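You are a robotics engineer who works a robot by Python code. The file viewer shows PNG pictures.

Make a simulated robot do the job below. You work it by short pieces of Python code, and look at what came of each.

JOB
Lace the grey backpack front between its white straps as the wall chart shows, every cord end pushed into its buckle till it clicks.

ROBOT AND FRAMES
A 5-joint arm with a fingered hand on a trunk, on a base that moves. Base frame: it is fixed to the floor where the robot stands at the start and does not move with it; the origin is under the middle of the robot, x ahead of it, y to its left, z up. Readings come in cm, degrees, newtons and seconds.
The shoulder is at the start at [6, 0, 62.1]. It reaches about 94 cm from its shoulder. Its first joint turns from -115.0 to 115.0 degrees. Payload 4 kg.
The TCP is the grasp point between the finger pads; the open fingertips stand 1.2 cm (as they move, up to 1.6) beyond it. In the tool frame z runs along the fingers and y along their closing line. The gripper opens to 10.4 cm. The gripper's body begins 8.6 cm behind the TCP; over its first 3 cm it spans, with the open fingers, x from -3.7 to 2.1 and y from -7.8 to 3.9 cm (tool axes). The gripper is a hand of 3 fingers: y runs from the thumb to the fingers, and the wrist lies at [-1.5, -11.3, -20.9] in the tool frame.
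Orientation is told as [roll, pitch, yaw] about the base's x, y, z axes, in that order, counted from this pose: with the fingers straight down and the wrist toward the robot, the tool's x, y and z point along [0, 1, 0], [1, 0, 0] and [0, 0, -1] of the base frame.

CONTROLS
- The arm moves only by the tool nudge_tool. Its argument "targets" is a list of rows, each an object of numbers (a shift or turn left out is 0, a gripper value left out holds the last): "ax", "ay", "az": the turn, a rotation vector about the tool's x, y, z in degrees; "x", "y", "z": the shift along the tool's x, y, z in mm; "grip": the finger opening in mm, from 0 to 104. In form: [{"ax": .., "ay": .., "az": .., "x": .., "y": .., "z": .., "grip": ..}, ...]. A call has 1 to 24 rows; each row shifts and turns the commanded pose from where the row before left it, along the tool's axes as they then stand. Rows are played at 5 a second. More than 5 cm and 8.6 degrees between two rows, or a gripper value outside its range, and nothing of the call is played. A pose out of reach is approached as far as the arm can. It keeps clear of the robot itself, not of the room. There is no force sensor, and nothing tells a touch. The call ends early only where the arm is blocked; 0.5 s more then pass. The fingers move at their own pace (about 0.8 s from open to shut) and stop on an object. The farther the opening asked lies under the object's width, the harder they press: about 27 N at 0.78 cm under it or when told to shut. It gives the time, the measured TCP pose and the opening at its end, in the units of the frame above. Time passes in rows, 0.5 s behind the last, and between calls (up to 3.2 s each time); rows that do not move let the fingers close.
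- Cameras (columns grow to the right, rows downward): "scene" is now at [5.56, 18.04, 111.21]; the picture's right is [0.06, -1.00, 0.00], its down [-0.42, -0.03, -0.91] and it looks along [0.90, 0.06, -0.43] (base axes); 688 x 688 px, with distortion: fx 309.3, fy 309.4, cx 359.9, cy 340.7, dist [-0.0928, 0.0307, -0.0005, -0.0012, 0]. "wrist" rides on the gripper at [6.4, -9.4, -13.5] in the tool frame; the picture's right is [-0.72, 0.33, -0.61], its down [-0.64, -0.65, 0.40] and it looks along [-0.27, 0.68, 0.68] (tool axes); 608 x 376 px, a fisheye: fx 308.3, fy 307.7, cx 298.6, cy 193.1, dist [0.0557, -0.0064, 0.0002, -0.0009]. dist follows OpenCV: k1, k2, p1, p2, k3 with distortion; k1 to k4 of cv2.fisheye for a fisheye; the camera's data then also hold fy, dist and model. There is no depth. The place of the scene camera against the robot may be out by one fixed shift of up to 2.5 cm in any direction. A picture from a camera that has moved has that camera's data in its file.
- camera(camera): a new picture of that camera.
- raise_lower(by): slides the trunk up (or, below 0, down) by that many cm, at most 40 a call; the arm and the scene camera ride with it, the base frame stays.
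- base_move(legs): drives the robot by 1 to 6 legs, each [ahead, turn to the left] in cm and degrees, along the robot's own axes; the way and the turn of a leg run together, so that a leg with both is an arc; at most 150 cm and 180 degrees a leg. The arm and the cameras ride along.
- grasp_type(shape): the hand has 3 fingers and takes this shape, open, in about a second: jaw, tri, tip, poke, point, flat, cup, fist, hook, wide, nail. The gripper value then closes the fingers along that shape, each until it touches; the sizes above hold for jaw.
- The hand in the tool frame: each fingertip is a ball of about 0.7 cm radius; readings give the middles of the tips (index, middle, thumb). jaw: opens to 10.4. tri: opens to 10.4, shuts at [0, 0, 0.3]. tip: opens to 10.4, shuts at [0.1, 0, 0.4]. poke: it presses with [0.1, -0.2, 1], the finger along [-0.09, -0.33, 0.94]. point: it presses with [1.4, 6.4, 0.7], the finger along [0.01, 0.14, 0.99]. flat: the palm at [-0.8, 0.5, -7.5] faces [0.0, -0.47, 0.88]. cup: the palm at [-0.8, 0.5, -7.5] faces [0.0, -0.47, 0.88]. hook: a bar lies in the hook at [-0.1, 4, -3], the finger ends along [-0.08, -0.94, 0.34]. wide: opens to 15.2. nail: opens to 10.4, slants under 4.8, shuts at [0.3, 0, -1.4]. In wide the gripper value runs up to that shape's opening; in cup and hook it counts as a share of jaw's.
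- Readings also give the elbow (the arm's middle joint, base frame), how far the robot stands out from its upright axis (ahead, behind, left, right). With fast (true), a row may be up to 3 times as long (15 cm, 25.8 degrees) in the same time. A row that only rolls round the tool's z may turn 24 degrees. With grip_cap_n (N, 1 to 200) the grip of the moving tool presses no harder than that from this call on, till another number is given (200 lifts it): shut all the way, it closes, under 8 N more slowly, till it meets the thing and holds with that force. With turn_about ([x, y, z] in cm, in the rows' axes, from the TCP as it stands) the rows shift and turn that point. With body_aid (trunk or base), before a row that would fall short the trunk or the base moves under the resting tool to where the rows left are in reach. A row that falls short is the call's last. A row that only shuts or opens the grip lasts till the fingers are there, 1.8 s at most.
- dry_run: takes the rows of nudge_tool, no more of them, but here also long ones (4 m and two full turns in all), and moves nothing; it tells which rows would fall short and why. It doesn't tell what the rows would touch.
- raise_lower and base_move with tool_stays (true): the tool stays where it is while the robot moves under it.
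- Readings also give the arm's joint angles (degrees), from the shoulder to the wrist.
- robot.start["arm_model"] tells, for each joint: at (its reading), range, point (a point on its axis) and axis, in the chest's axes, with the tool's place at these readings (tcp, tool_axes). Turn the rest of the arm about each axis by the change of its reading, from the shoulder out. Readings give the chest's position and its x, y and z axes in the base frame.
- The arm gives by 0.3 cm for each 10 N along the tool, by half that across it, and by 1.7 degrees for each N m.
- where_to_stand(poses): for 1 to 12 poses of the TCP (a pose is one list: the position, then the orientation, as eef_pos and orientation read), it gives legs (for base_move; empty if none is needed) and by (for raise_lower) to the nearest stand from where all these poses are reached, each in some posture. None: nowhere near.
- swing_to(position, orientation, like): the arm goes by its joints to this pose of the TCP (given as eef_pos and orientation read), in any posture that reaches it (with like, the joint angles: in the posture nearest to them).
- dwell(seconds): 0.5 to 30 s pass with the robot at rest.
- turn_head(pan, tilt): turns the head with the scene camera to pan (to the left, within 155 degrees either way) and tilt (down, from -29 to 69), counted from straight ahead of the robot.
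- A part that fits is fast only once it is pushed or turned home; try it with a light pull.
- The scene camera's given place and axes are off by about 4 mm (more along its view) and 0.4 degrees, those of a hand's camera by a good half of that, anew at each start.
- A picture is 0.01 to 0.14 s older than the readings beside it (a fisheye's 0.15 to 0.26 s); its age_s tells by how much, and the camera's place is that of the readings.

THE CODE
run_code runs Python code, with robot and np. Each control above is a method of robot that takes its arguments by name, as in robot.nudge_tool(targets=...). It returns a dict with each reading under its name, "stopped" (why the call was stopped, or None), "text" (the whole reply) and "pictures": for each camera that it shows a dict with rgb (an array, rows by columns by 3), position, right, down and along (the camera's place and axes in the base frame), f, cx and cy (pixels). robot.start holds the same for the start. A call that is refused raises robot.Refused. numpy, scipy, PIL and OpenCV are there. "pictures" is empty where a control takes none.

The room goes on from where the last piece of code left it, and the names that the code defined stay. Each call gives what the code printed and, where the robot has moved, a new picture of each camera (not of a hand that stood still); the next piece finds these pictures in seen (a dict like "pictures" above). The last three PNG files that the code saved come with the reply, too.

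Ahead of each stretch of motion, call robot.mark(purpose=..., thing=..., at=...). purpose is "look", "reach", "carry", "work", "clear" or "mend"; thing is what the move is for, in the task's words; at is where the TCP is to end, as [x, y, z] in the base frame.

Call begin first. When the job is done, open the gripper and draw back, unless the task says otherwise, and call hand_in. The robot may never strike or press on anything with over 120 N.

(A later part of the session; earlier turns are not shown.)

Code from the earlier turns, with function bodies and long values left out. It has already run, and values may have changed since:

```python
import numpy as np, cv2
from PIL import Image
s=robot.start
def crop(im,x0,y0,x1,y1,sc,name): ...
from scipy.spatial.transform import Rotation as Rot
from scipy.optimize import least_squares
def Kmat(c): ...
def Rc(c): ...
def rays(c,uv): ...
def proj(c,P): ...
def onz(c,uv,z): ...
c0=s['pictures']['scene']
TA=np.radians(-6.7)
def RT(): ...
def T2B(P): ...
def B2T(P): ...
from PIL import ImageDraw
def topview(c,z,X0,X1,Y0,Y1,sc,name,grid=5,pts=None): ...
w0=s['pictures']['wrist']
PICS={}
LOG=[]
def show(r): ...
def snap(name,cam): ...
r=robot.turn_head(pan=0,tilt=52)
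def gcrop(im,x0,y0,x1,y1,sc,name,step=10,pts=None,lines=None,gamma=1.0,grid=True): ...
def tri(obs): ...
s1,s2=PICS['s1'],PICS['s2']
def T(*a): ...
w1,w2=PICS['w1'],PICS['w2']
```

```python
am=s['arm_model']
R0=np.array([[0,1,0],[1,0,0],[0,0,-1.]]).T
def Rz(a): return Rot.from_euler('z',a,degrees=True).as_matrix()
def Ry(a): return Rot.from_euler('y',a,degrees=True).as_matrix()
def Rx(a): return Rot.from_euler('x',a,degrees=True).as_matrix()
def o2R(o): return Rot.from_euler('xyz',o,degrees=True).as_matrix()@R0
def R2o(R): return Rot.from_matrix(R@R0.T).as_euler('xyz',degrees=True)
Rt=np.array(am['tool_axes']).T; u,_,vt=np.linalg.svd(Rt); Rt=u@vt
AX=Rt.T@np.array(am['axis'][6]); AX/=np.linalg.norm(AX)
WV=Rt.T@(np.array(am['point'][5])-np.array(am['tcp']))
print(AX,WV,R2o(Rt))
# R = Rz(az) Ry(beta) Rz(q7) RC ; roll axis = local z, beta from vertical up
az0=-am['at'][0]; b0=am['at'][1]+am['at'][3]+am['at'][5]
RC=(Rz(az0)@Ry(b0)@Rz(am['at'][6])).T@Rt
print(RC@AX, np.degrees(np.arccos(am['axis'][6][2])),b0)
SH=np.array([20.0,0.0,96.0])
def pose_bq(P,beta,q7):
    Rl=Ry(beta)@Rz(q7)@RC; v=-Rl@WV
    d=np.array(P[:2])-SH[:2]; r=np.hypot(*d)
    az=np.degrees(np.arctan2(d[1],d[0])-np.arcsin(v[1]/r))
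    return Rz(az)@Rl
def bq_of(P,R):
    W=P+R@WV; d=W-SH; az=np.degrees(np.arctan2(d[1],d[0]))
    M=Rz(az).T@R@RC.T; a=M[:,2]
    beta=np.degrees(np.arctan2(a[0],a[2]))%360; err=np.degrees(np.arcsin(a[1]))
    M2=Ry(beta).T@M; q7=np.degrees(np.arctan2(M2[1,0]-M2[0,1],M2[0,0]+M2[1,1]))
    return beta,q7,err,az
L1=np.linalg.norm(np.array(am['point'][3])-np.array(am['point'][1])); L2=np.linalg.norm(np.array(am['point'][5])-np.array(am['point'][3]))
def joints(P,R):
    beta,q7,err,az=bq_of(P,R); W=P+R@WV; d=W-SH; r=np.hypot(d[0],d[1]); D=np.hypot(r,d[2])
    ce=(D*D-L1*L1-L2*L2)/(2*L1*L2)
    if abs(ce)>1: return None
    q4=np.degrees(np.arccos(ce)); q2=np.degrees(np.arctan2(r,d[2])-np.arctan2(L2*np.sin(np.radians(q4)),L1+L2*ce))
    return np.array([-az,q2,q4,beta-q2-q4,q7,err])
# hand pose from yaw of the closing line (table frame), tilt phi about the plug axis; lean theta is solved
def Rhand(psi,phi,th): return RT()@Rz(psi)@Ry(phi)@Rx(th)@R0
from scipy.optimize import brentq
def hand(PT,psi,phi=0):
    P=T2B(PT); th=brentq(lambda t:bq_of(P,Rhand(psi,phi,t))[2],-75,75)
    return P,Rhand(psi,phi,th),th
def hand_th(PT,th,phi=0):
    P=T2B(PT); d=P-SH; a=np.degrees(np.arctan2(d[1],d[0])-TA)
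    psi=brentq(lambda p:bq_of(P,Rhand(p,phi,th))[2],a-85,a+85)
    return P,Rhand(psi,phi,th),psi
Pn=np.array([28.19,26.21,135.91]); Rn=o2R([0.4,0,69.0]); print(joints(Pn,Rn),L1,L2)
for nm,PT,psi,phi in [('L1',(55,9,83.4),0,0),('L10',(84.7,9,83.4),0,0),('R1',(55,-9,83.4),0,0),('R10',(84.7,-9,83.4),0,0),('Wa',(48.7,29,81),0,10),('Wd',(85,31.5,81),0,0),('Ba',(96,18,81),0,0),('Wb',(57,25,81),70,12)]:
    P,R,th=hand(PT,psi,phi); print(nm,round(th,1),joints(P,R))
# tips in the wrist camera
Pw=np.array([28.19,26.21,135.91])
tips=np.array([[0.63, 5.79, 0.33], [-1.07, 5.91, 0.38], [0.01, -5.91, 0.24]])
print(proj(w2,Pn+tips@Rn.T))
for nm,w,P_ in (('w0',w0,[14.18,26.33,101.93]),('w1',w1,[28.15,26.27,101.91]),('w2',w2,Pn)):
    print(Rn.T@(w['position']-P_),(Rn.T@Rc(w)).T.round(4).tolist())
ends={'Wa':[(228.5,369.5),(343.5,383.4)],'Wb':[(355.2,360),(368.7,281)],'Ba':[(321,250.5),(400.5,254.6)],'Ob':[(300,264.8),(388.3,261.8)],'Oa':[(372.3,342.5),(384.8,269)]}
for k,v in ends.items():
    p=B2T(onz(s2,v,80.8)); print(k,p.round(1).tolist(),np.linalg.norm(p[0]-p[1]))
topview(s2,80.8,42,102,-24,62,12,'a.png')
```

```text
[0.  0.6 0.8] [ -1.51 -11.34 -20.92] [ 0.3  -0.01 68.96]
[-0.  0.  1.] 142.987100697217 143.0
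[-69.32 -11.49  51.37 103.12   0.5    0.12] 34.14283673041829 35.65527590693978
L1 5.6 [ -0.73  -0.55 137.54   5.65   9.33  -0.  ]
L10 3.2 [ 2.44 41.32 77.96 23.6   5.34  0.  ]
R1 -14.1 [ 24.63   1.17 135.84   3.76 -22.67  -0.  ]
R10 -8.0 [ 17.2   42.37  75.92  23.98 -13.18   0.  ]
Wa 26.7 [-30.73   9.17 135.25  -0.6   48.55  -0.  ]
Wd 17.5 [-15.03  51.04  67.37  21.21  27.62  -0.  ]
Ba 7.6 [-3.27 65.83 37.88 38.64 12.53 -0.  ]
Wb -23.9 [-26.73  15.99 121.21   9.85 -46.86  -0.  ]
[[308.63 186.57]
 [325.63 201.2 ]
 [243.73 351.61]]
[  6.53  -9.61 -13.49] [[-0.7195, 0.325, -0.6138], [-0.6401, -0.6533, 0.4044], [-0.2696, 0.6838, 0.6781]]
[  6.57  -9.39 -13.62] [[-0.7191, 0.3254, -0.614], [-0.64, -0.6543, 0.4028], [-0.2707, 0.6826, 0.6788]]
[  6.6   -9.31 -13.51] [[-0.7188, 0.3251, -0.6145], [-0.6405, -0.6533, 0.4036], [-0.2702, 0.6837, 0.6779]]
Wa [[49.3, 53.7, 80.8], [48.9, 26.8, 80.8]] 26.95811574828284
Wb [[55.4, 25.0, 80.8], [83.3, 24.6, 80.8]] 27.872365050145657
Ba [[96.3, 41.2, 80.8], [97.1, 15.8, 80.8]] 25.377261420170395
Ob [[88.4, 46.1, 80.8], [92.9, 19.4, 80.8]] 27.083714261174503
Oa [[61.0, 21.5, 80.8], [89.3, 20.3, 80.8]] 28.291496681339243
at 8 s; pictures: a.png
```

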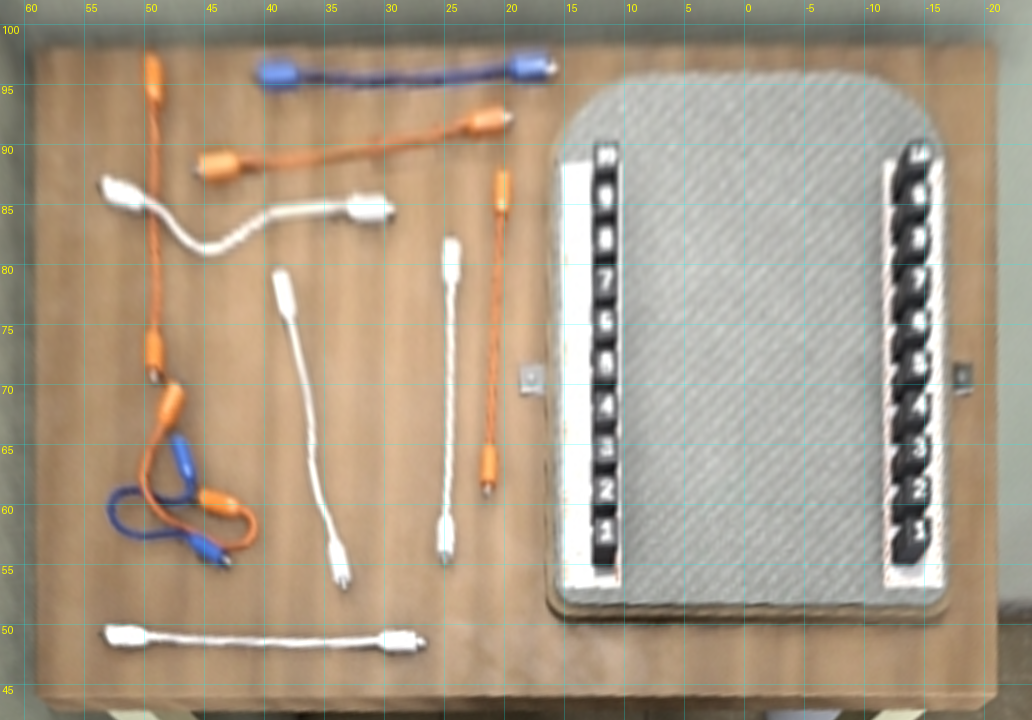

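```python
def J(P,R):
    j=joints(P,R)
    if j is None: return None
    return j+np.array([0,-6.27,12.36,-6.09,0,0])
class St: pass
st=St(); st.P=Pn.copy(); st.R=Rn.copy(); st.grip=104.; st.last=None
b_,q_,_,_=bq_of(st.P,st.R)
def key(P,R):
    b,q,_,_=bq_of(P,R); return np.r_[P,b,q]
def rows_from(poses,grips=None,P=None,R=None):
    P=st.P if P is None else P; R=st.R if R is None else R; rows=[]
    for i,(P2,R2) in enumerate(poses):
        t=R.T@(P2-P)*10; w=Rot.from_matrix(R.T@R2).as_rotvec(degrees=True)
        row=dict(x=float(t[0]),y=float(t[1]),z=float(t[2]),ax=float(w[0]),ay=float(w[1]),az=float(w[2]))
        if grips is not None and grips[i] is not None: row['grip']=float(grips[i])
        rows.append(row); P,R=P2,R2
    return rows
from scipy.interpolate import PchipInterpolator
def path(ways,vmax=4.0,wmax=7.0,ease=True,nmin=1,start=None):
    # ways: list of (P,R); smooth curve through them on the arm's manifold
    K=np.array([key(*(start or (st.P,st.R)))]+[key(P,R) for P,R in ways])
    d=np.maximum(np.linalg.norm(np.diff(K[:,:3],axis=0),axis=1)+0.2*np.abs(np.diff(K[:,3:],axis=0)).sum(1),1e-3)
    u=np.r_[0,np.cumsum(d)]; f=PchipInterpolator(u,K)
    us=np.linspace(0,u[-1],300); ks=f(us); Rs=[pose_bq(k[:3],k[3],k[4]) for k in ks]
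    ds=np.linalg.norm(np.diff(ks[:,:3],axis=0),axis=1)/vmax
    dw=np.array([np.degrees(np.arccos(np.clip((np.trace(a.T@b)-1)/2,-1,1))) for a,b in zip(Rs[:-1],Rs[1:])])/wmax
    c=np.r_[0,np.cumsum(np.maximum(np.maximum(ds,dw),1e-9))]; Lc=c[-1]
    n=max(int(np.ceil(Lc+(1.0 if ease and Lc>1.5 else 0))),nmin,1)
    w=np.ones(n)
    if ease and n>=3: w[0]=w[-1]=0.5
    cs=np.cumsum(w)/w.sum()*Lc
    out=[]
    for x in cs:
        k=f(np.interp(x,c,us)); out.append((k[:3],pose_bq(k[:3],k[3],k[4])))
    return out
def check(poses):
    js=[J(P,R) for P,R in poses]
    if any(j is None for j in js): print('OUT OF REACH'); return False
    js=np.array(js); ok=js[:,1].min()>-17.8 and js[:,2].max()<146.5 and np.abs(js[:,3]).max()<114 and np.abs(js[:,4]).max()<170
    if not ok: print('LIMITS',js.min(0),js.max(0))
    return ok
P1,R1,th=hand((83,30,93),0,0); print(th)
Pm=T2B((55,29,118)); 
ps=path([(Pm,pose_bq(Pm,141,12)),(P1,R1)],vmax=4.6,wmax=8)
print(len(ps),check(ps)); print(np.array([J(*p) for p in ps]))
r=robot.dry_run(targets=rows_from(ps)); print(r['text']); print(P1,R2o(R1))
```

```text
17.00743686401677
LIMITS [-66.09 -21.07  66.43  27.3    1.03  -0.  ] [-14.51  32.45  95.15  95.19  26.94  -0.  ]
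18 False
[[-66.09 -18.73  66.43  95.19   1.03  -0.  ]
 [-59.46 -20.21  71.57  91.28   2.16  -0.  ]
 [-52.95 -21.02  76.47  86.92   3.42  -0.  ]
 [-46.86 -21.07  81.    82.16   4.79  -0.  ]
 [-41.59 -20.33  84.89  77.29   6.2   -0.  ]
 [-37.08 -18.89  88.15  72.33   7.66  -0.  ]
 [-33.25 -16.78  90.8   67.35   9.15  -0.  ]
 [-29.98 -14.05  92.82  62.39  10.68  -0.  ]
 [-27.21 -10.76  94.2   57.53  12.25  -0.  ]
 [-24.83  -6.99  94.98  52.8   13.86  -0.  ]
 [-22.77  -2.78  95.15  48.26  15.5   -0.  ]
 [-20.99   1.81  94.69  43.97  17.17  -0.  ]
 [-19.43   6.74  93.6   39.97  18.88  -0.  ]
 [-18.07  11.98  91.85  36.34  20.62  -0.  ]
 [-16.88  17.5   89.41  33.13  22.39  -0.  ]
 [-15.84  23.29  86.26  30.39  24.19  -0.  ]
 [-14.93  29.33  82.33  28.18  26.02  -0.  ]
 [-14.51  32.45  80.05  27.3   26.94  -0.  ]]
would fall short: row 1, 2, 3 (row 1: joint 2 at its end (1 is at the shoulder); short by 0.9 cm and 2.0 degrees; another posture of the arm reaches the last pose; with body_aid the robot looks for a place from which the rows are in reach)
fingertips at the last pose, as now bent (base frame): [[91.8, 20.1, 93.0], [91.7, 18.5, 92.4], [80.1, 20.8, 92.9]]
[85.93 20.11 93.  ] [17.01  0.   -6.7 ]
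at 8 s; pictures: scene, wrist
```

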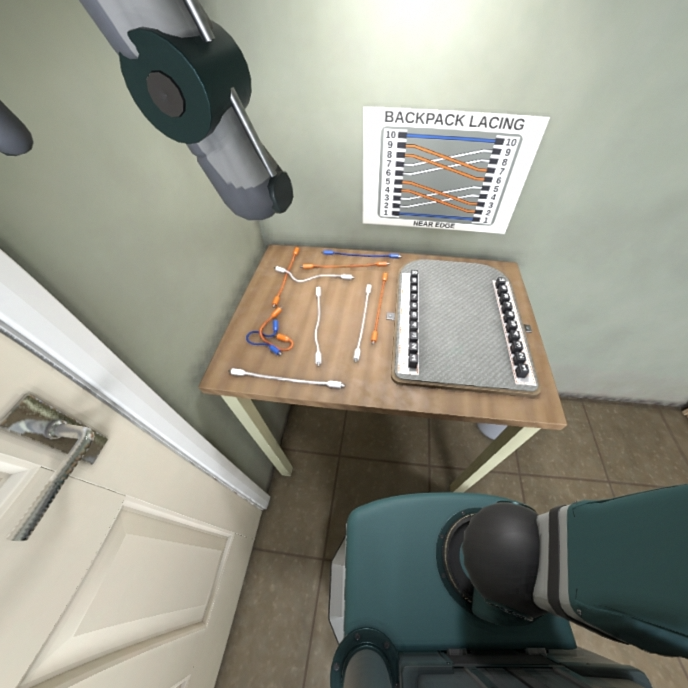

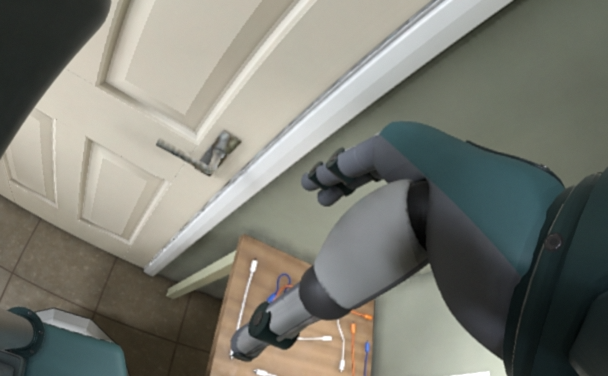

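```python
Pm=T2B((52,30,127))
ps=path([(Pm,pose_bq(Pm,141,10)),(P1,R1)],vmax=4.6,wmax=8)
print(len(ps),check(ps)); print(np.array([J(*p) for p in ps])[:6])
r=robot.dry_run(targets=rows_from(ps)); print(r['text']); print({k:v for k,v in r.items() if k not in('text','pictures')})
for e in (1,2,4,8):
    r=robot.dry_run(targets=rows_from(ps+[(P1,Rz(e)@R1)])); print(e,r['text'][:200])
```

```text
18 True
[[-65.92 -17.75  64.48  96.14   1.03  -0.  ]
 [-58.97 -17.47  66.15  93.87   2.17   0.  ]
 [-52.14 -16.73  68.06  90.9    3.45   0.  ]
 [-45.72 -15.43  70.12  87.2    4.9    0.  ]
 [-40.28 -13.65  72.05  83.17   6.41  -0.  ]
 [-35.72 -11.45  73.78  78.95   7.98  -0.  ]]
every row is in reach
fingertips at the last pose, as now bent (base frame): [[91.8, 20.0, 93.0], [91.7, 18.4, 92.4], [80.1, 20.8, 92.9]]
{'stopped': None, 'every row is in reach': '', 'fingertips at the last pose, as now bent (base frame)': [[91.8, 20.0, 93.0], [91.7, 18.4, 92.4], [80.1, 20.8, 92.9]]}
1 every row is in reach
fingertips at the last pose, as now bent (base frame): [[91.8, 20.1, 93.0], [91.7, 18.6, 92.4], [80.1, 20.7, 92.9]]
2 every row is in reach
fingertips at the last pose, as now bent (base frame): [[91.8, 20.3, 93.0], [91.8, 18.7, 92.4], [80.1, 20.6, 92.9]]
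4 would fall short: row 19 (row 19: the arm can't take that pose from this posture; short by 0.1 cm and 3.0 degrees; no clear posture reaches the last pose from here; with body_aid the robot looks for a
8 would fall short: row 19 (row 19: the arm can't take that pose from this posture; short by 0.1 cm and 7.0 degrees; no clear posture reaches the last pose from here; it does with the tool turned by [0.
at 8 s; pictures: scene, wrist
```

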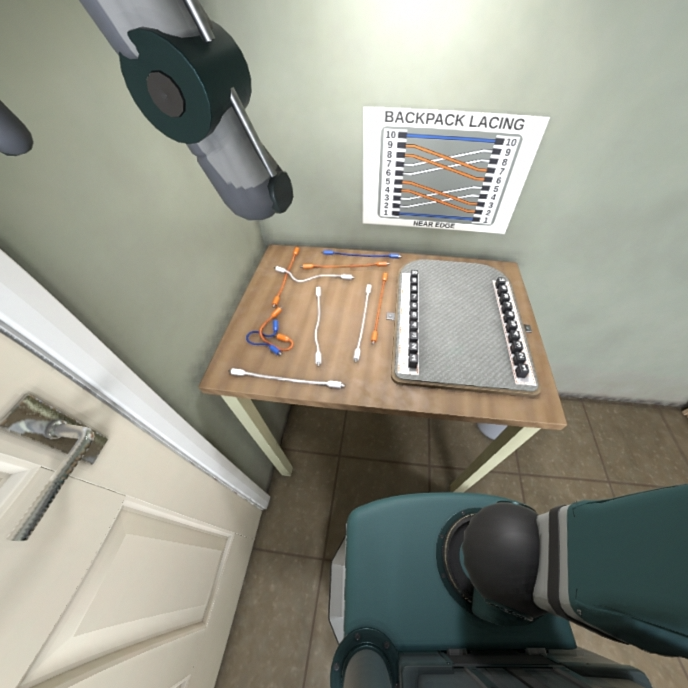

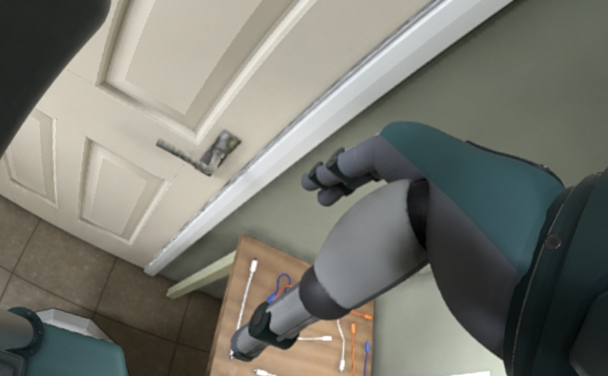

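```python
def play(poses,grips=None,cap=None,quiet=False):
    if not check(poses): raise RuntimeError('limits')
    i=0; r=None
    while i<len(poses):
        pp=poses[i:i+24]; gg=None if grips is None else grips[i:i+24]
        rows=rows_from(pp,gg)
        kw={} if cap is None else dict(grip_cap_n=cap)
        r=robot.nudge_tool(targets=rows,**kw)
        st.P,st.R=pp[-1]; st.last=r
        if gg is not None:
            g=[x for x in gg if x is not None]
            if g: st.grip=g[-1]
        Pm_=np.array(r['eef_pos']); Rm_=o2R(r['orientation'])
        LOG.append(dict(P=st.P.copy(),R=st.R.copy(),Pm=Pm_,Rm=Rm_,q=r['joint angles'],chest=r['chest position'],t=r['time_s']))
        if not quiet or r['stopped']:
            print('t',r['time_s'],'stop',r['stopped'],'cmdT',B2T(st.P),'errT',B2T(Pm_-st.P),'errR',B2T(Rot.from_matrix(Rm_@st.R.T).as_rotvec(degrees=True)),'gap',r['finger_gap'],'tips',r['fingertips'],'chz',r['chest position'][2])
        if r['stopped']: print(r['text']); raise RuntimeError('stopped')
        i+=24
    return r
def ramp(n,g0,g1,a=0,b=None):
    b=n if b is None else b
    return [None if i<a else (g1 if i>=b-1 else g0+(g1-g0)*(i-a+1)/(b-a)) for i in range(n)]
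def look(name):
    w=snap('w'+name,'wrist'); c=snap('s'+name,'scene')
    for x in (w,c):
        x['Pc'],x['Rc']=st.P.copy(),st.R.copy(); x['tips']=np.array(st.last['fingertips']); x['Pm']=np.array(st.last['eef_pos']); x['Rm']=o2R(st.last['orientation'])
    return w,c
robot.mark(purpose='reach',thing='white cord, right end',at=P1.round(1).tolist())
r=play(ps,ramp(len(ps),104,36,6,14))
print(r['text']); print(r['pictures'].keys())
w3,s3=look('3'); print(w3['read'])
```

```text
t 11.6 stop None cmdT [83. 30. 93.] errT [-0.14 -0.15  0.04] errR [ 0.09  0.1  -0.1 ] gap 3.49 tips [[0.61, 2.41, 0.36], [-1.06, 2.44, 0.44], [-0.01, -2.59, 0.31]] chz 96.02
time_s: 11.6
eef_pos: [85.78, 19.98, 93.04]
orientation: [17.1, 0.1, -6.8]
finger_gap: 3.49
shape: jaw
fingertips: [[0.61, 2.41, 0.36], [-1.06, 2.44, 0.44], [-0.01, -2.59, 0.31]]
joint angles: [-14.4, 32.5, 0.0, 79.9, 0.0, 27.5, 27.0]
elbow: [40.7, 5.53, 122.56]
joints allow a turn about the tool's z of: [0.0, 0.0]
trunk travel left (down, up): [-47.4, 51.6]
robot x, y, heading: [14.04, 0.08, 0.2]
stands out: [78.0, 28.6, 32.6, 32.6]
chest position: [13.79, 0.01, 96.02]
chest axes: [[1.0, -0.0001, 0.0003], [0.0001, 1.0, -0.0001], [-0.0003, 0.0001, 1.0]]
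head pan, tilt: [0.0, 51.9]
dict_keys([])
{'stopped': None, 'text': 'taken', 'taken': ''}
at 12 s; pictures: scene, wrist
```

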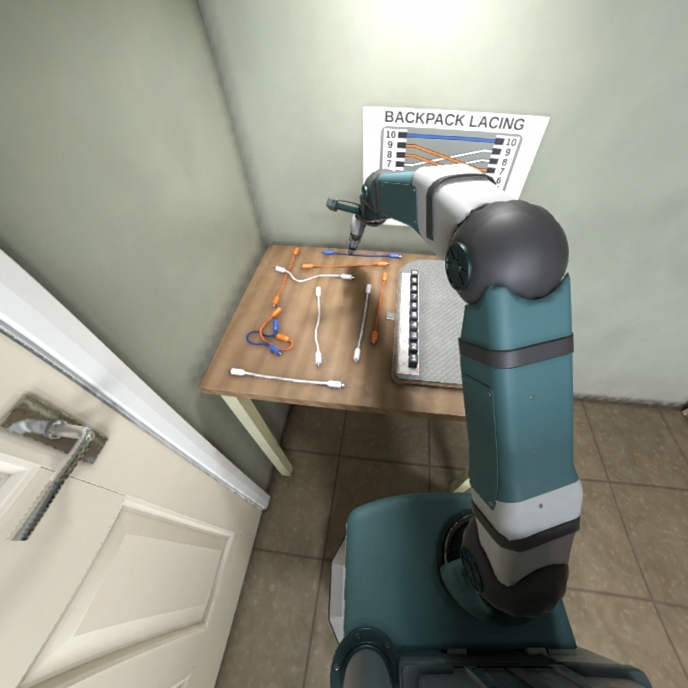

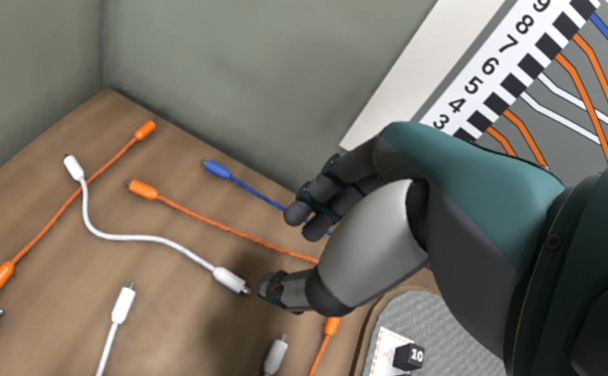

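```python
def tipsB(c): return c['Pm']+c['tips']@c['Rm'].T
gcrop(w3['rgb'],190,180,370,330,6,'a.png',grid=False,pts=proj(w3,tipsB(w3)),gamma=.7)
gcrop(s3['rgb'],320,190,400,300,9,'b.png',grid=False,pts=proj(s3,tipsB(s3)),gamma=.7)
gcrop(w3['rgb'],0,100,300,376,3.5,'c.png',grid=False,step=20)
print(w3['position'],w3['age_s'],w3['Rm'].T@(w3['position']-w3['Pm']))
print(proj(w3,tipsB(w3)))
```

```text
[ 76.71  23.28 107.87] 0.172 [  6.46  -9.42 -13.51]
[[290.98 219.19]
 [309.36 235.32]
 [267.9  292.4 ]]
at 12 s; pictures: a.png, b.png, c.png
```

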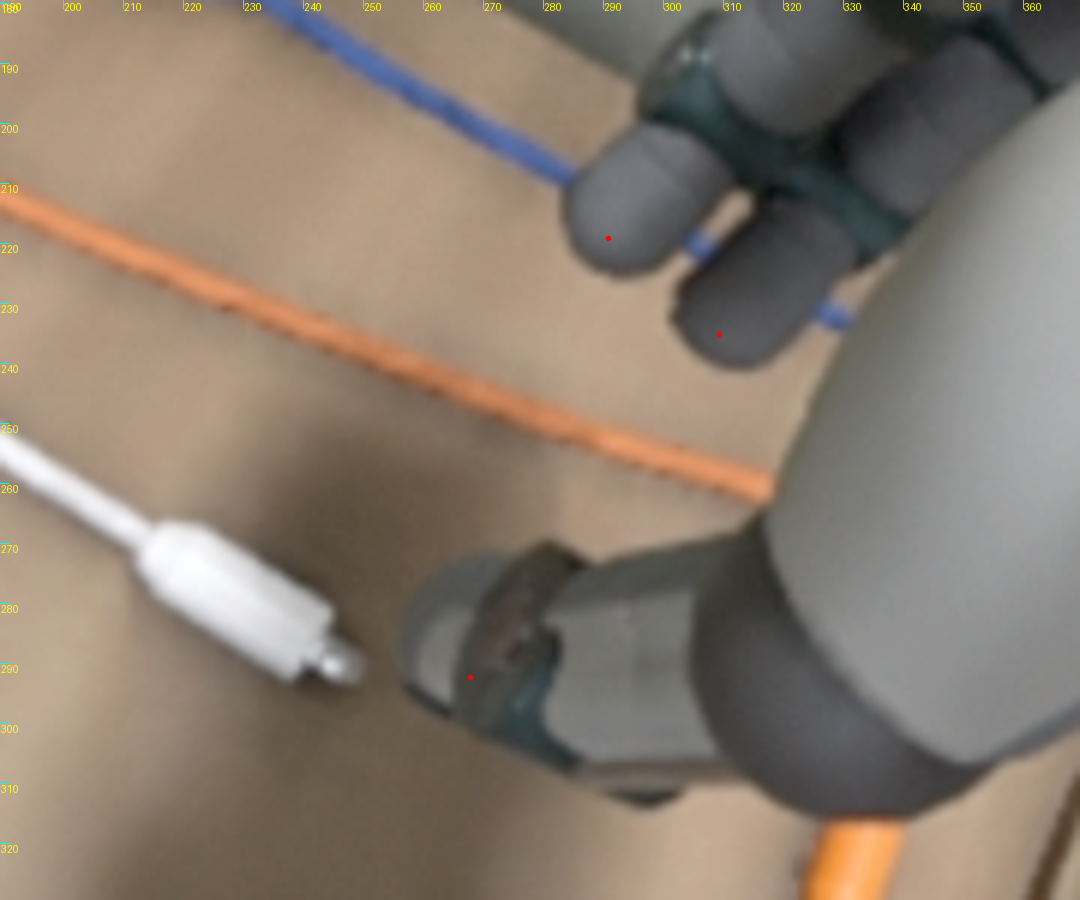

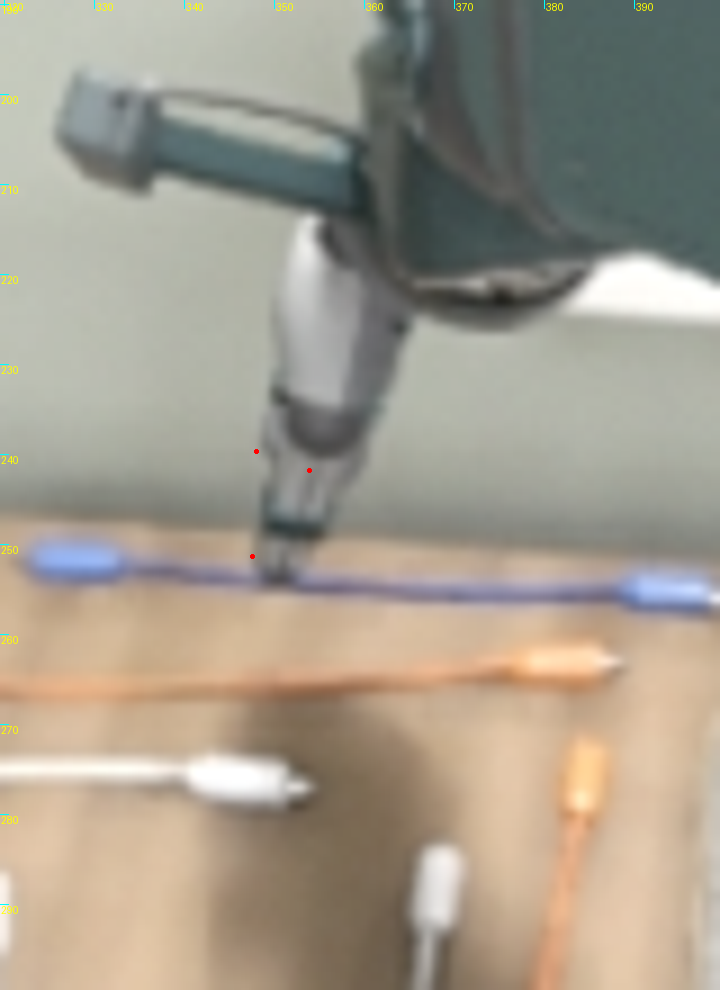

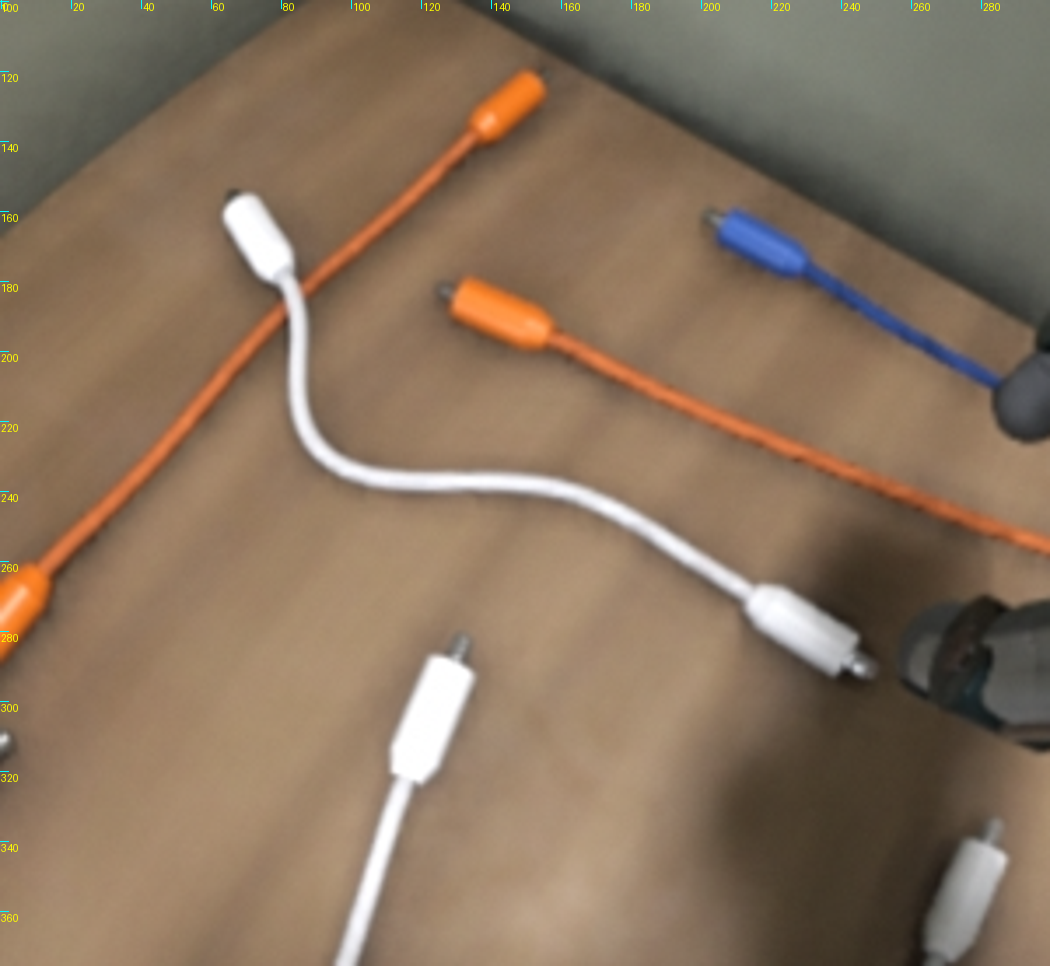

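```python
def blob(c,uv,col,rad=14,dbg=False):
    pass
gcrop(w2['rgb'],220,250,390,376,6,'a.png',grid=False)
gcrop(w0['rgb'],370,255,500,376,7,'b.png',grid=False)
gcrop(w2['rgb'],290,160,350,215,14,'c.png',grid=False,gamma=.7)
for nm in ('w0','w1','w2','w3'): print(PICS[nm]['position'])
r=robot.dry_run(targets=[{'x':0}]); print(r['text'], st.P+w3['tips']@st.R.T)
```

```text
[  4.73  19.66 115.47]
[ 18.74  19.82 115.58]
[ 18.78  19.85 149.47]
[ 76.71  23.28 107.87]
every row is in reach
fingertips at the last pose, as now bent (base frame): [[88.5, 20.5, 92.9], [88.3, 18.9, 92.4], [83.4, 20.5, 92.8]] [[88.41 20.51 92.83]
 [88.25 18.95 92.27]
 [83.37 20.49 92.7 ]]
at 12 s; pictures: scene, wrist, a.png, b.png, c.png
```

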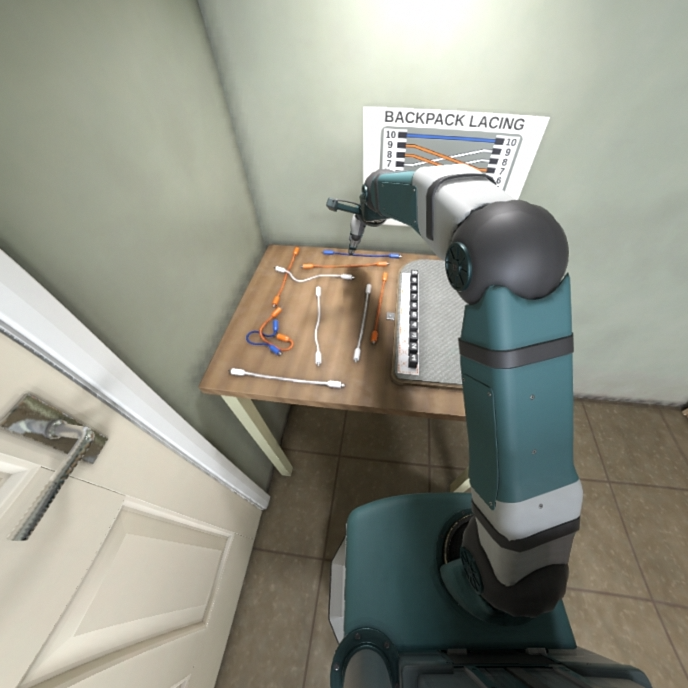

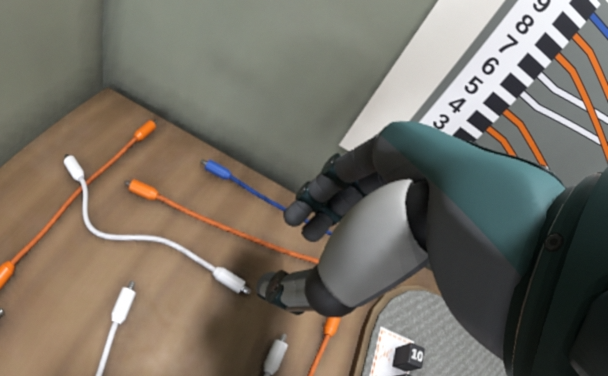

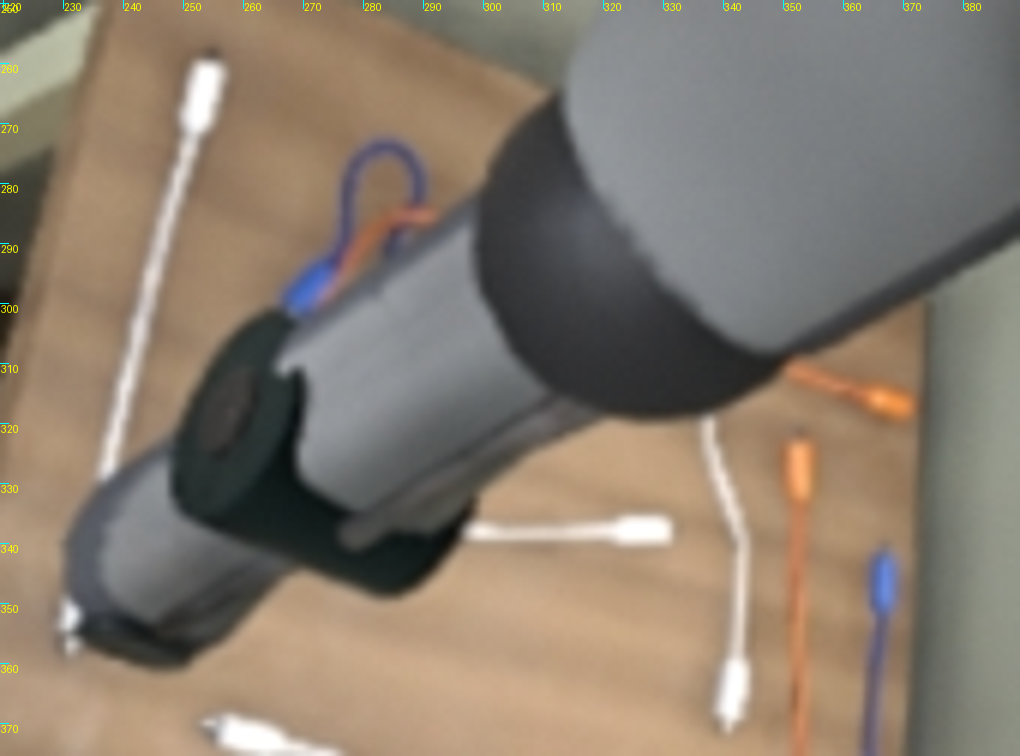

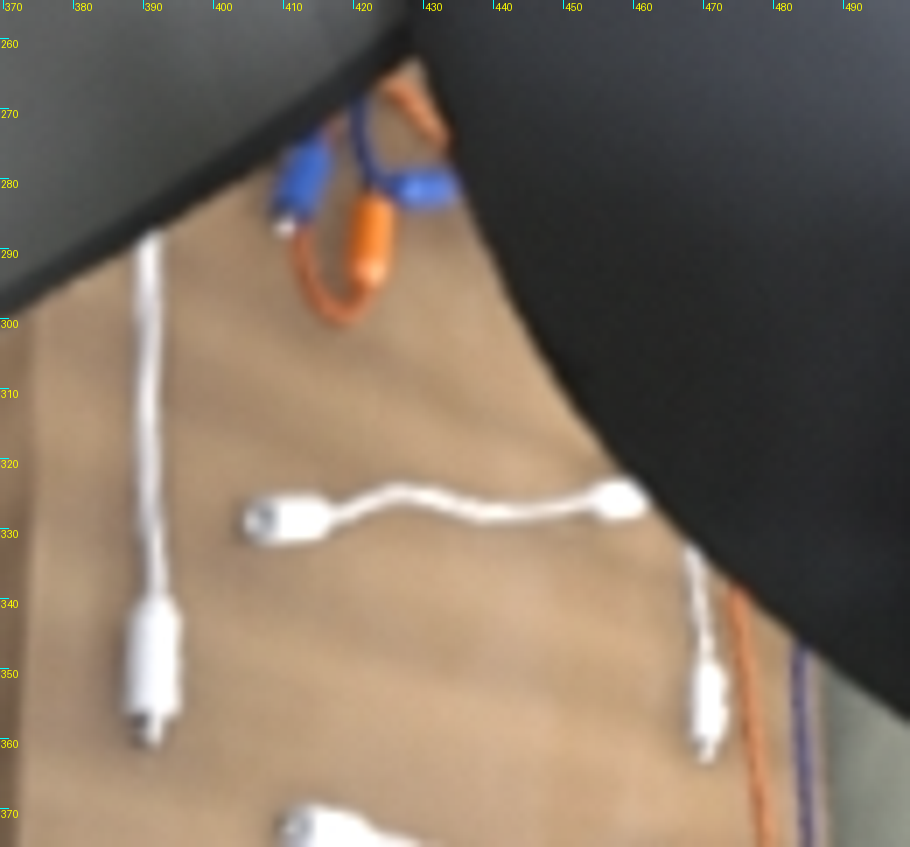

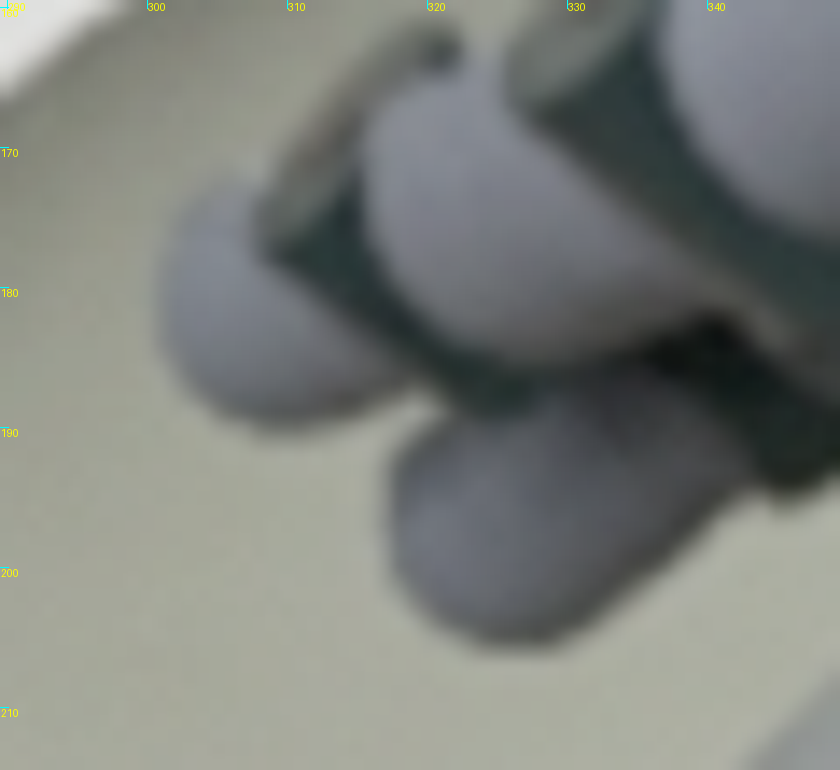

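```python
for nm,P_ in (('w0',[14.18,26.33,101.93]),('w1',[28.15,26.27,101.91]),('w2',Pn)):
    PICS[nm]['Pm']=np.array(P_); PICS[nm]['Rm']=Rn; PICS[nm]['tips']=tips
CAMP=np.array([6.45,-9.42,-13.51]); CAMR=w3['Rm'].T@Rc(w3)
print(CAMR.T.round(4).tolist())
def adj(c,x):
    # x: camera-frame shift (3, cm) and turn (3, deg), optional base shift
    R=Rc(c); d=dict(c); d['position']=c['position']+R@x[:3]+(x[6:9] if len(x)>6 else 0)
    R2=R@Rot.from_rotvec(x[3:6],degrees=True).as_matrix(); d['right'],d['down'],d['along']=R2.T; return d
def body_centre(c,uv,col,r):
    im=c['rgb'].astype(np.float32); u,v=int(uv[0]),int(uv[1]); h=int(6*r+4); S=6
    pad=cv2.copyMakeBorder(im,h,h,h,h,cv2.BORDER_REPLICATE)[v:v+2*h+1,u:u+2*h+1]
    a=cv2.resize(pad,None,fx=S,fy=S,interpolation=cv2.INTER_CUBIC)
    f={'w':a[...,2],'o':a[...,0]-a[...,2],'b':a[...,2]-a[...,0]}[col]
    cc=f[(h*S):(h*S+S),(h*S):(h*S+S)].mean(); bg=np.median(f)
    m=(f>(cc*.45+bg*.55)).astype(np.uint8); k=int(r*S*1.25)|1
    m=cv2.morphologyEx(m,cv2.MORPH_OPEN,cv2.getStructuringElement(cv2.MORPH_ELLIPSE,(k,k)))
    n,lab,stt,cen=cv2.connectedComponentsWithStats(m); l=lab[h*S+S//2,h*S+S//2]
    if l==0: return None
    return (cen[l]+.5)/S-.5+[u-h,v-h]
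approx={'WdR':((85,31.3),'w'),'WdL':((86.2,52),'w'),'WcF':((77.5,38.2),'w'),'WbF':((80.3,24.5),'w'),'ObL':((88.2,44),'o'),'BaL':((96,39),'b'),'OcF':((95.7,49.3),'o'),'WaL':((49,51.7),'w'),'WaR':((48.7,28.8),'w'),'WcN':((55.4,33.8),'w'),'WbN':((57.4,25),'w'),'OaN':((63,21.3),'o'),'BaR':((96.5,18),'b'),'ObR':((92,21.5),'o')}
vis={'w3':['WdR','WdL','WcF','ObL','BaL','OcF'],'w2':['WdR','WcF','ObL','BaL','OcF','WaL'],'w0':['WdR','WaR','WcN'],'s2':list(approx),'s1':['WdR','WdL','WcF','WbF','ObL','BaL','WaR','WcN','WbN','OaN','BaR'],'s0':['WdR','WdL','WcF','WbF','ObL','BaL','WaR','WcN','WbN','OaN','BaR']}
OBS=[]
for pn,L in vis.items():
    c=PICS[pn]
    for k in L:
        P=T2B([*approx[k][0],80.8]); uv=proj(c,P)[0]; r_=0.7*309/np.linalg.norm(P-c['position'])
        # snap to the strongest nearby pixel
        a=cv2.GaussianBlur(c['rgb'].astype(np.float32),(0,0),r_*.8); f={'w':a[...,2],'o':a[...,0]-a[...,2],'b':a[...,2]-a[...,0]}[approx[k][1]]
        h=int(1.5*r_+3); u,v=int(uv[0]),int(uv[1]); sub=f[v-h:v+h+1,u-h:u+h+1]; iv,iu=np.unravel_index(sub.argmax(),sub.shape)
        b=body_centre(c,(u-h+iu,v-h+iv),approx[k][1],r_)
        print(pn,k,uv,b)
        if b is not None: OBS.append((pn,k,b))
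```

```text
[[-0.7184, 0.3256, -0.6148], [-0.6411, -0.6529, 0.4034], [-0.2701, 0.6839, 0.6777]]
w3 WdR [236.58 282.71] [227.23 277.96]
w3 WdL [ 74.66 167.7 ] [ 73.65 167.73]
w3 WcF [126.72 312.2 ] [122.31 305.17]
w3 ObL [143.45 192.93] [143.35 189.57]
w3 BaL [221.23 169.96] [217.58 169.51]
w3 OcF [148.37 129.97] [144.13 130.16]
w2 WdR [343.07 369.67] [341.78 364.3 ]
w2 WcF [326.94 342.71] [326.04 337.87]
w2 ObL [353.65 330.92] [352.79 328.54]
w2 BaL [368.83 350.23] [366.87 346.96]
w2 OcF [369.81 319.95] [367.33 316.33]
w2 WaL [251.42 267.45] [253.16 265.88]
w0 WdR [473.15 359.55] [470.89 354.72]
w0 WaR [391.31 354.62] [391.99 348.58]
w0 WcN [412.23 333.67] [412.64 328.61]
s2 WdR [346.49 275.46] [346.  275.9]
s2 WdL [279.51 268.08] [279.96 268.75]
s2 WcF [318.33 290.99] [317.92 291.09]
s2 WbF [367.92 288.05] [368.12 288.39]
s2 ObL [306.72 265.65] [308.69 265.56]
s2 BaL [327.55 251.41] [328.2  251.87]
s2 OcF [295.91 249.97] [295.65 250.9 ]
s2 WaL [236.25 371.58] [237.52 371.4 ]
s2 WaR [334.26 383.35] [333.81 383.32]
s2 WcN [318.01 356.55] [317.91 356.82]
s2 WbN [356.18 353.23] [356.77 352.74]
s2 OaN [373.84 336.36] [374.12 335.04]
s2 BaR [393.51 255.15] [393.36 255.19]
s2 ObR [381.44 263.14] [380.33 263.36]
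s1 WdR [365.19 333.77] [364.46 332.7 ]
s1 WdL [286.83 326.07] [286.72 325.18]
s1 WcF [329.41 344.83] [328.62 343.47]
s1 WbF [391.46 344.28] [391.86 343.28]
s1 ObL [318.83 325.26] [319.98 324.05]
s1 BaL [344.44 316.  ] [345.01 314.92]
s1 WaR [339.59 439.88] [338.21 438.74]
s1 WcN [319.09 406.58] [318.35 405.09]
s1 WbN [375.48 405.19] [376.43 402.54]
s1 OaN [400.82 388.17] [401.53 384.92]
s1 BaR [420.8 320.4] [420.95 318.96]
s0 WdR [367.59 313.91] [366.9  312.39]
s0 WdL [299.78 308.28] [300.03 307.02]
s0 WcF [337.46 321.92] [337.1  320.41]
s0 WbF [389.99 321.55] [390.34 320.22]
s0 ObL [327.42 307.64] [328.72 306.28]
s0 BaL [349.23 300.67] [350.17 299.22]
s0 WaR [349.19 384.49] [348.73 382.25]
s0 WcN [331.78 363.74] [331.71 360.81]
s0 WbN [376.84 362.82] [377.64 360.29]
s0 OaN [397.32 351.77] [397.9  348.51]
s0 BaR [415.66 304.07] [415.87 302.41]
at 12 s; pictures: none, as the robot has not moved
```

```python
TIPOBS=[('w3',0,(293.3,214.8)),('w3',1,(312.0,230.0)),('w2',0,(309.8,181.2)),('w2',1,(326.2,196.5))]
names=list(approx)
def res(x):
    xw,xs,z=x[:6],x[6:15],x[15]; pts=x[16:].reshape(-1,2); out=[]
    C={pn:adj(PICS[pn],xw if pn[0]=='w' else xs) for pn in list(vis)+['s3']}
    for pn,k,b in OBS:
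        P=T2B([*pts[names.index(k)],z+(0.15 if k=='WdL' else 0)]); out+=list((proj(C[pn],P)[0]-b)/(0.8 if pn=='w3' else .5))
    for pn,i,b in TIPOBS:
        c=PICS[pn]; cc=dict(c); cc['position']=CAMP; cc['right'],cc['down'],cc['along']=CAMR.T
        out+=list((proj(adj(cc,xw),c['tips'][i])[0]-b)/.7)
    out+=list((proj(C['s3'],tipsB(w3)[2])[0]-(350.3,251.7))/.6)
    out+=list(xw/np.array([.2,.2,.3,.25,.25,.25]))+list(xs/np.array([.3,.3,.5,.4,.4,.4,1.2,1.2,1.2]))
    return np.array(out)
x0=np.r_[np.zeros(15),80.8,np.array([approx[k][0] for k in names]).ravel()]
sol=least_squares(res,x0,loss='soft_l1'); x=sol.x; sd=np.sqrt(np.diag(np.linalg.inv(sol.jac.T@sol.jac)))
print('wrist',x[:6],sd[:6]); print('scene',x[6:15],sd[6:15]); print('z',x[15],sd[15]); print(np.std(sol.fun))
for k,p in zip(names,x[16:].reshape(-1,2)): print(k,p)
print(sol.fun[:30].round(1), sol.fun[2*len(OBS):].round(1))
XW,XS=x[:6].copy(),x[6:15].copy()
```

```text
wrist [-0.18  0.16 -0.37 -0.21  0.05 -0.27] [0.05 0.05 0.23 0.13 0.12 0.14]
scene [-0.02  0.04  0.3  -0.03 -0.19 -0.02  1.08  0.51 -0.83] [0.29 0.27 0.29 0.15 0.15 0.17 0.3  0.35 0.29]
z 80.77276305345396 0.23232896417610077
0.49395257342534576
WdR [84.55 32.2 ]
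WdL [85.5  52.04]
WcF [77.31 38.87]
WbF [80.01 25.26]
ObL [88.03 44.18]
BaL [95.35 39.37]
OcF [94.8  49.69]
WaL [49.51 51.73]
WaR [49.11 29.56]
WcN [55.76 34.45]
WbN [57.95 25.65]
OaN [63.72 22.1 ]
BaR [96.1  19.02]
ObR [91.52 22.76]
[ 0.8 -0.  -0.9 -0.2 -0.3 -0.2  0.8  0.6  0.3 -0.2 -0.3 -0.1 -0.4  0.2  0.3  0.8 -0.2 -0.3 -0.1  0.1  0.3  0.5  0.3 -0.1  0.3 -0.5  0.2 -0.7 -0.5  0.1] [ 0.2  0.3 -1.   1.5 -0.1 -0.2  0.2 -1.2  0.3 -1.9 -0.9  0.8 -1.2 -0.8  0.2 -1.1 -0.1  0.1  0.6 -0.1 -0.5 -0.   0.9  0.4 -0.7]
at 12 s; pictures: none, as the robot has not moved
```

```python
def W(c): return adj(c,XW)
def S(c): return adj(c,XS)
P,R,psi=hand_th((84.5,32.3,85),8,0); print(psi)
robot.mark(purpose='reach',thing='white cord, right end',at=T2B((84.5,32.3,81.3)).round(1).tolist())
ps=path([(P,R)],vmax=3); r=play(ps,ramp(len(ps),36,32))
w4,s4=look('4')
print(st.R.T@(w4['position']-st.P), w4['Rm'].T@(w4['position']-w4['Pm']))
gcrop(w4['rgb'],190,180,370,330,6,'a.png',grid=False,pts=np.r_[proj(W(w4),tipsB(w4)),proj(W(w4),T2B((84.55,32.2,80.77)))],gamma=.7)
```

```text
12.583675068378257
t 12.8 stop None cmdT [84.5 32.3 85. ] errT [0.   0.04 0.19] errR [ 0.02 -0.1   0.02] gap 3.24 tips [[0.62, 2.32, 0.29], [-1.19, 2.31, 0.41], [0.05, -2.42, 0.27]] chz 96.02
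[  6.5   -9.45 -13.73] [  6.44  -9.43 -13.56]
at 13 s; pictures: scene, wrist, a.png
```

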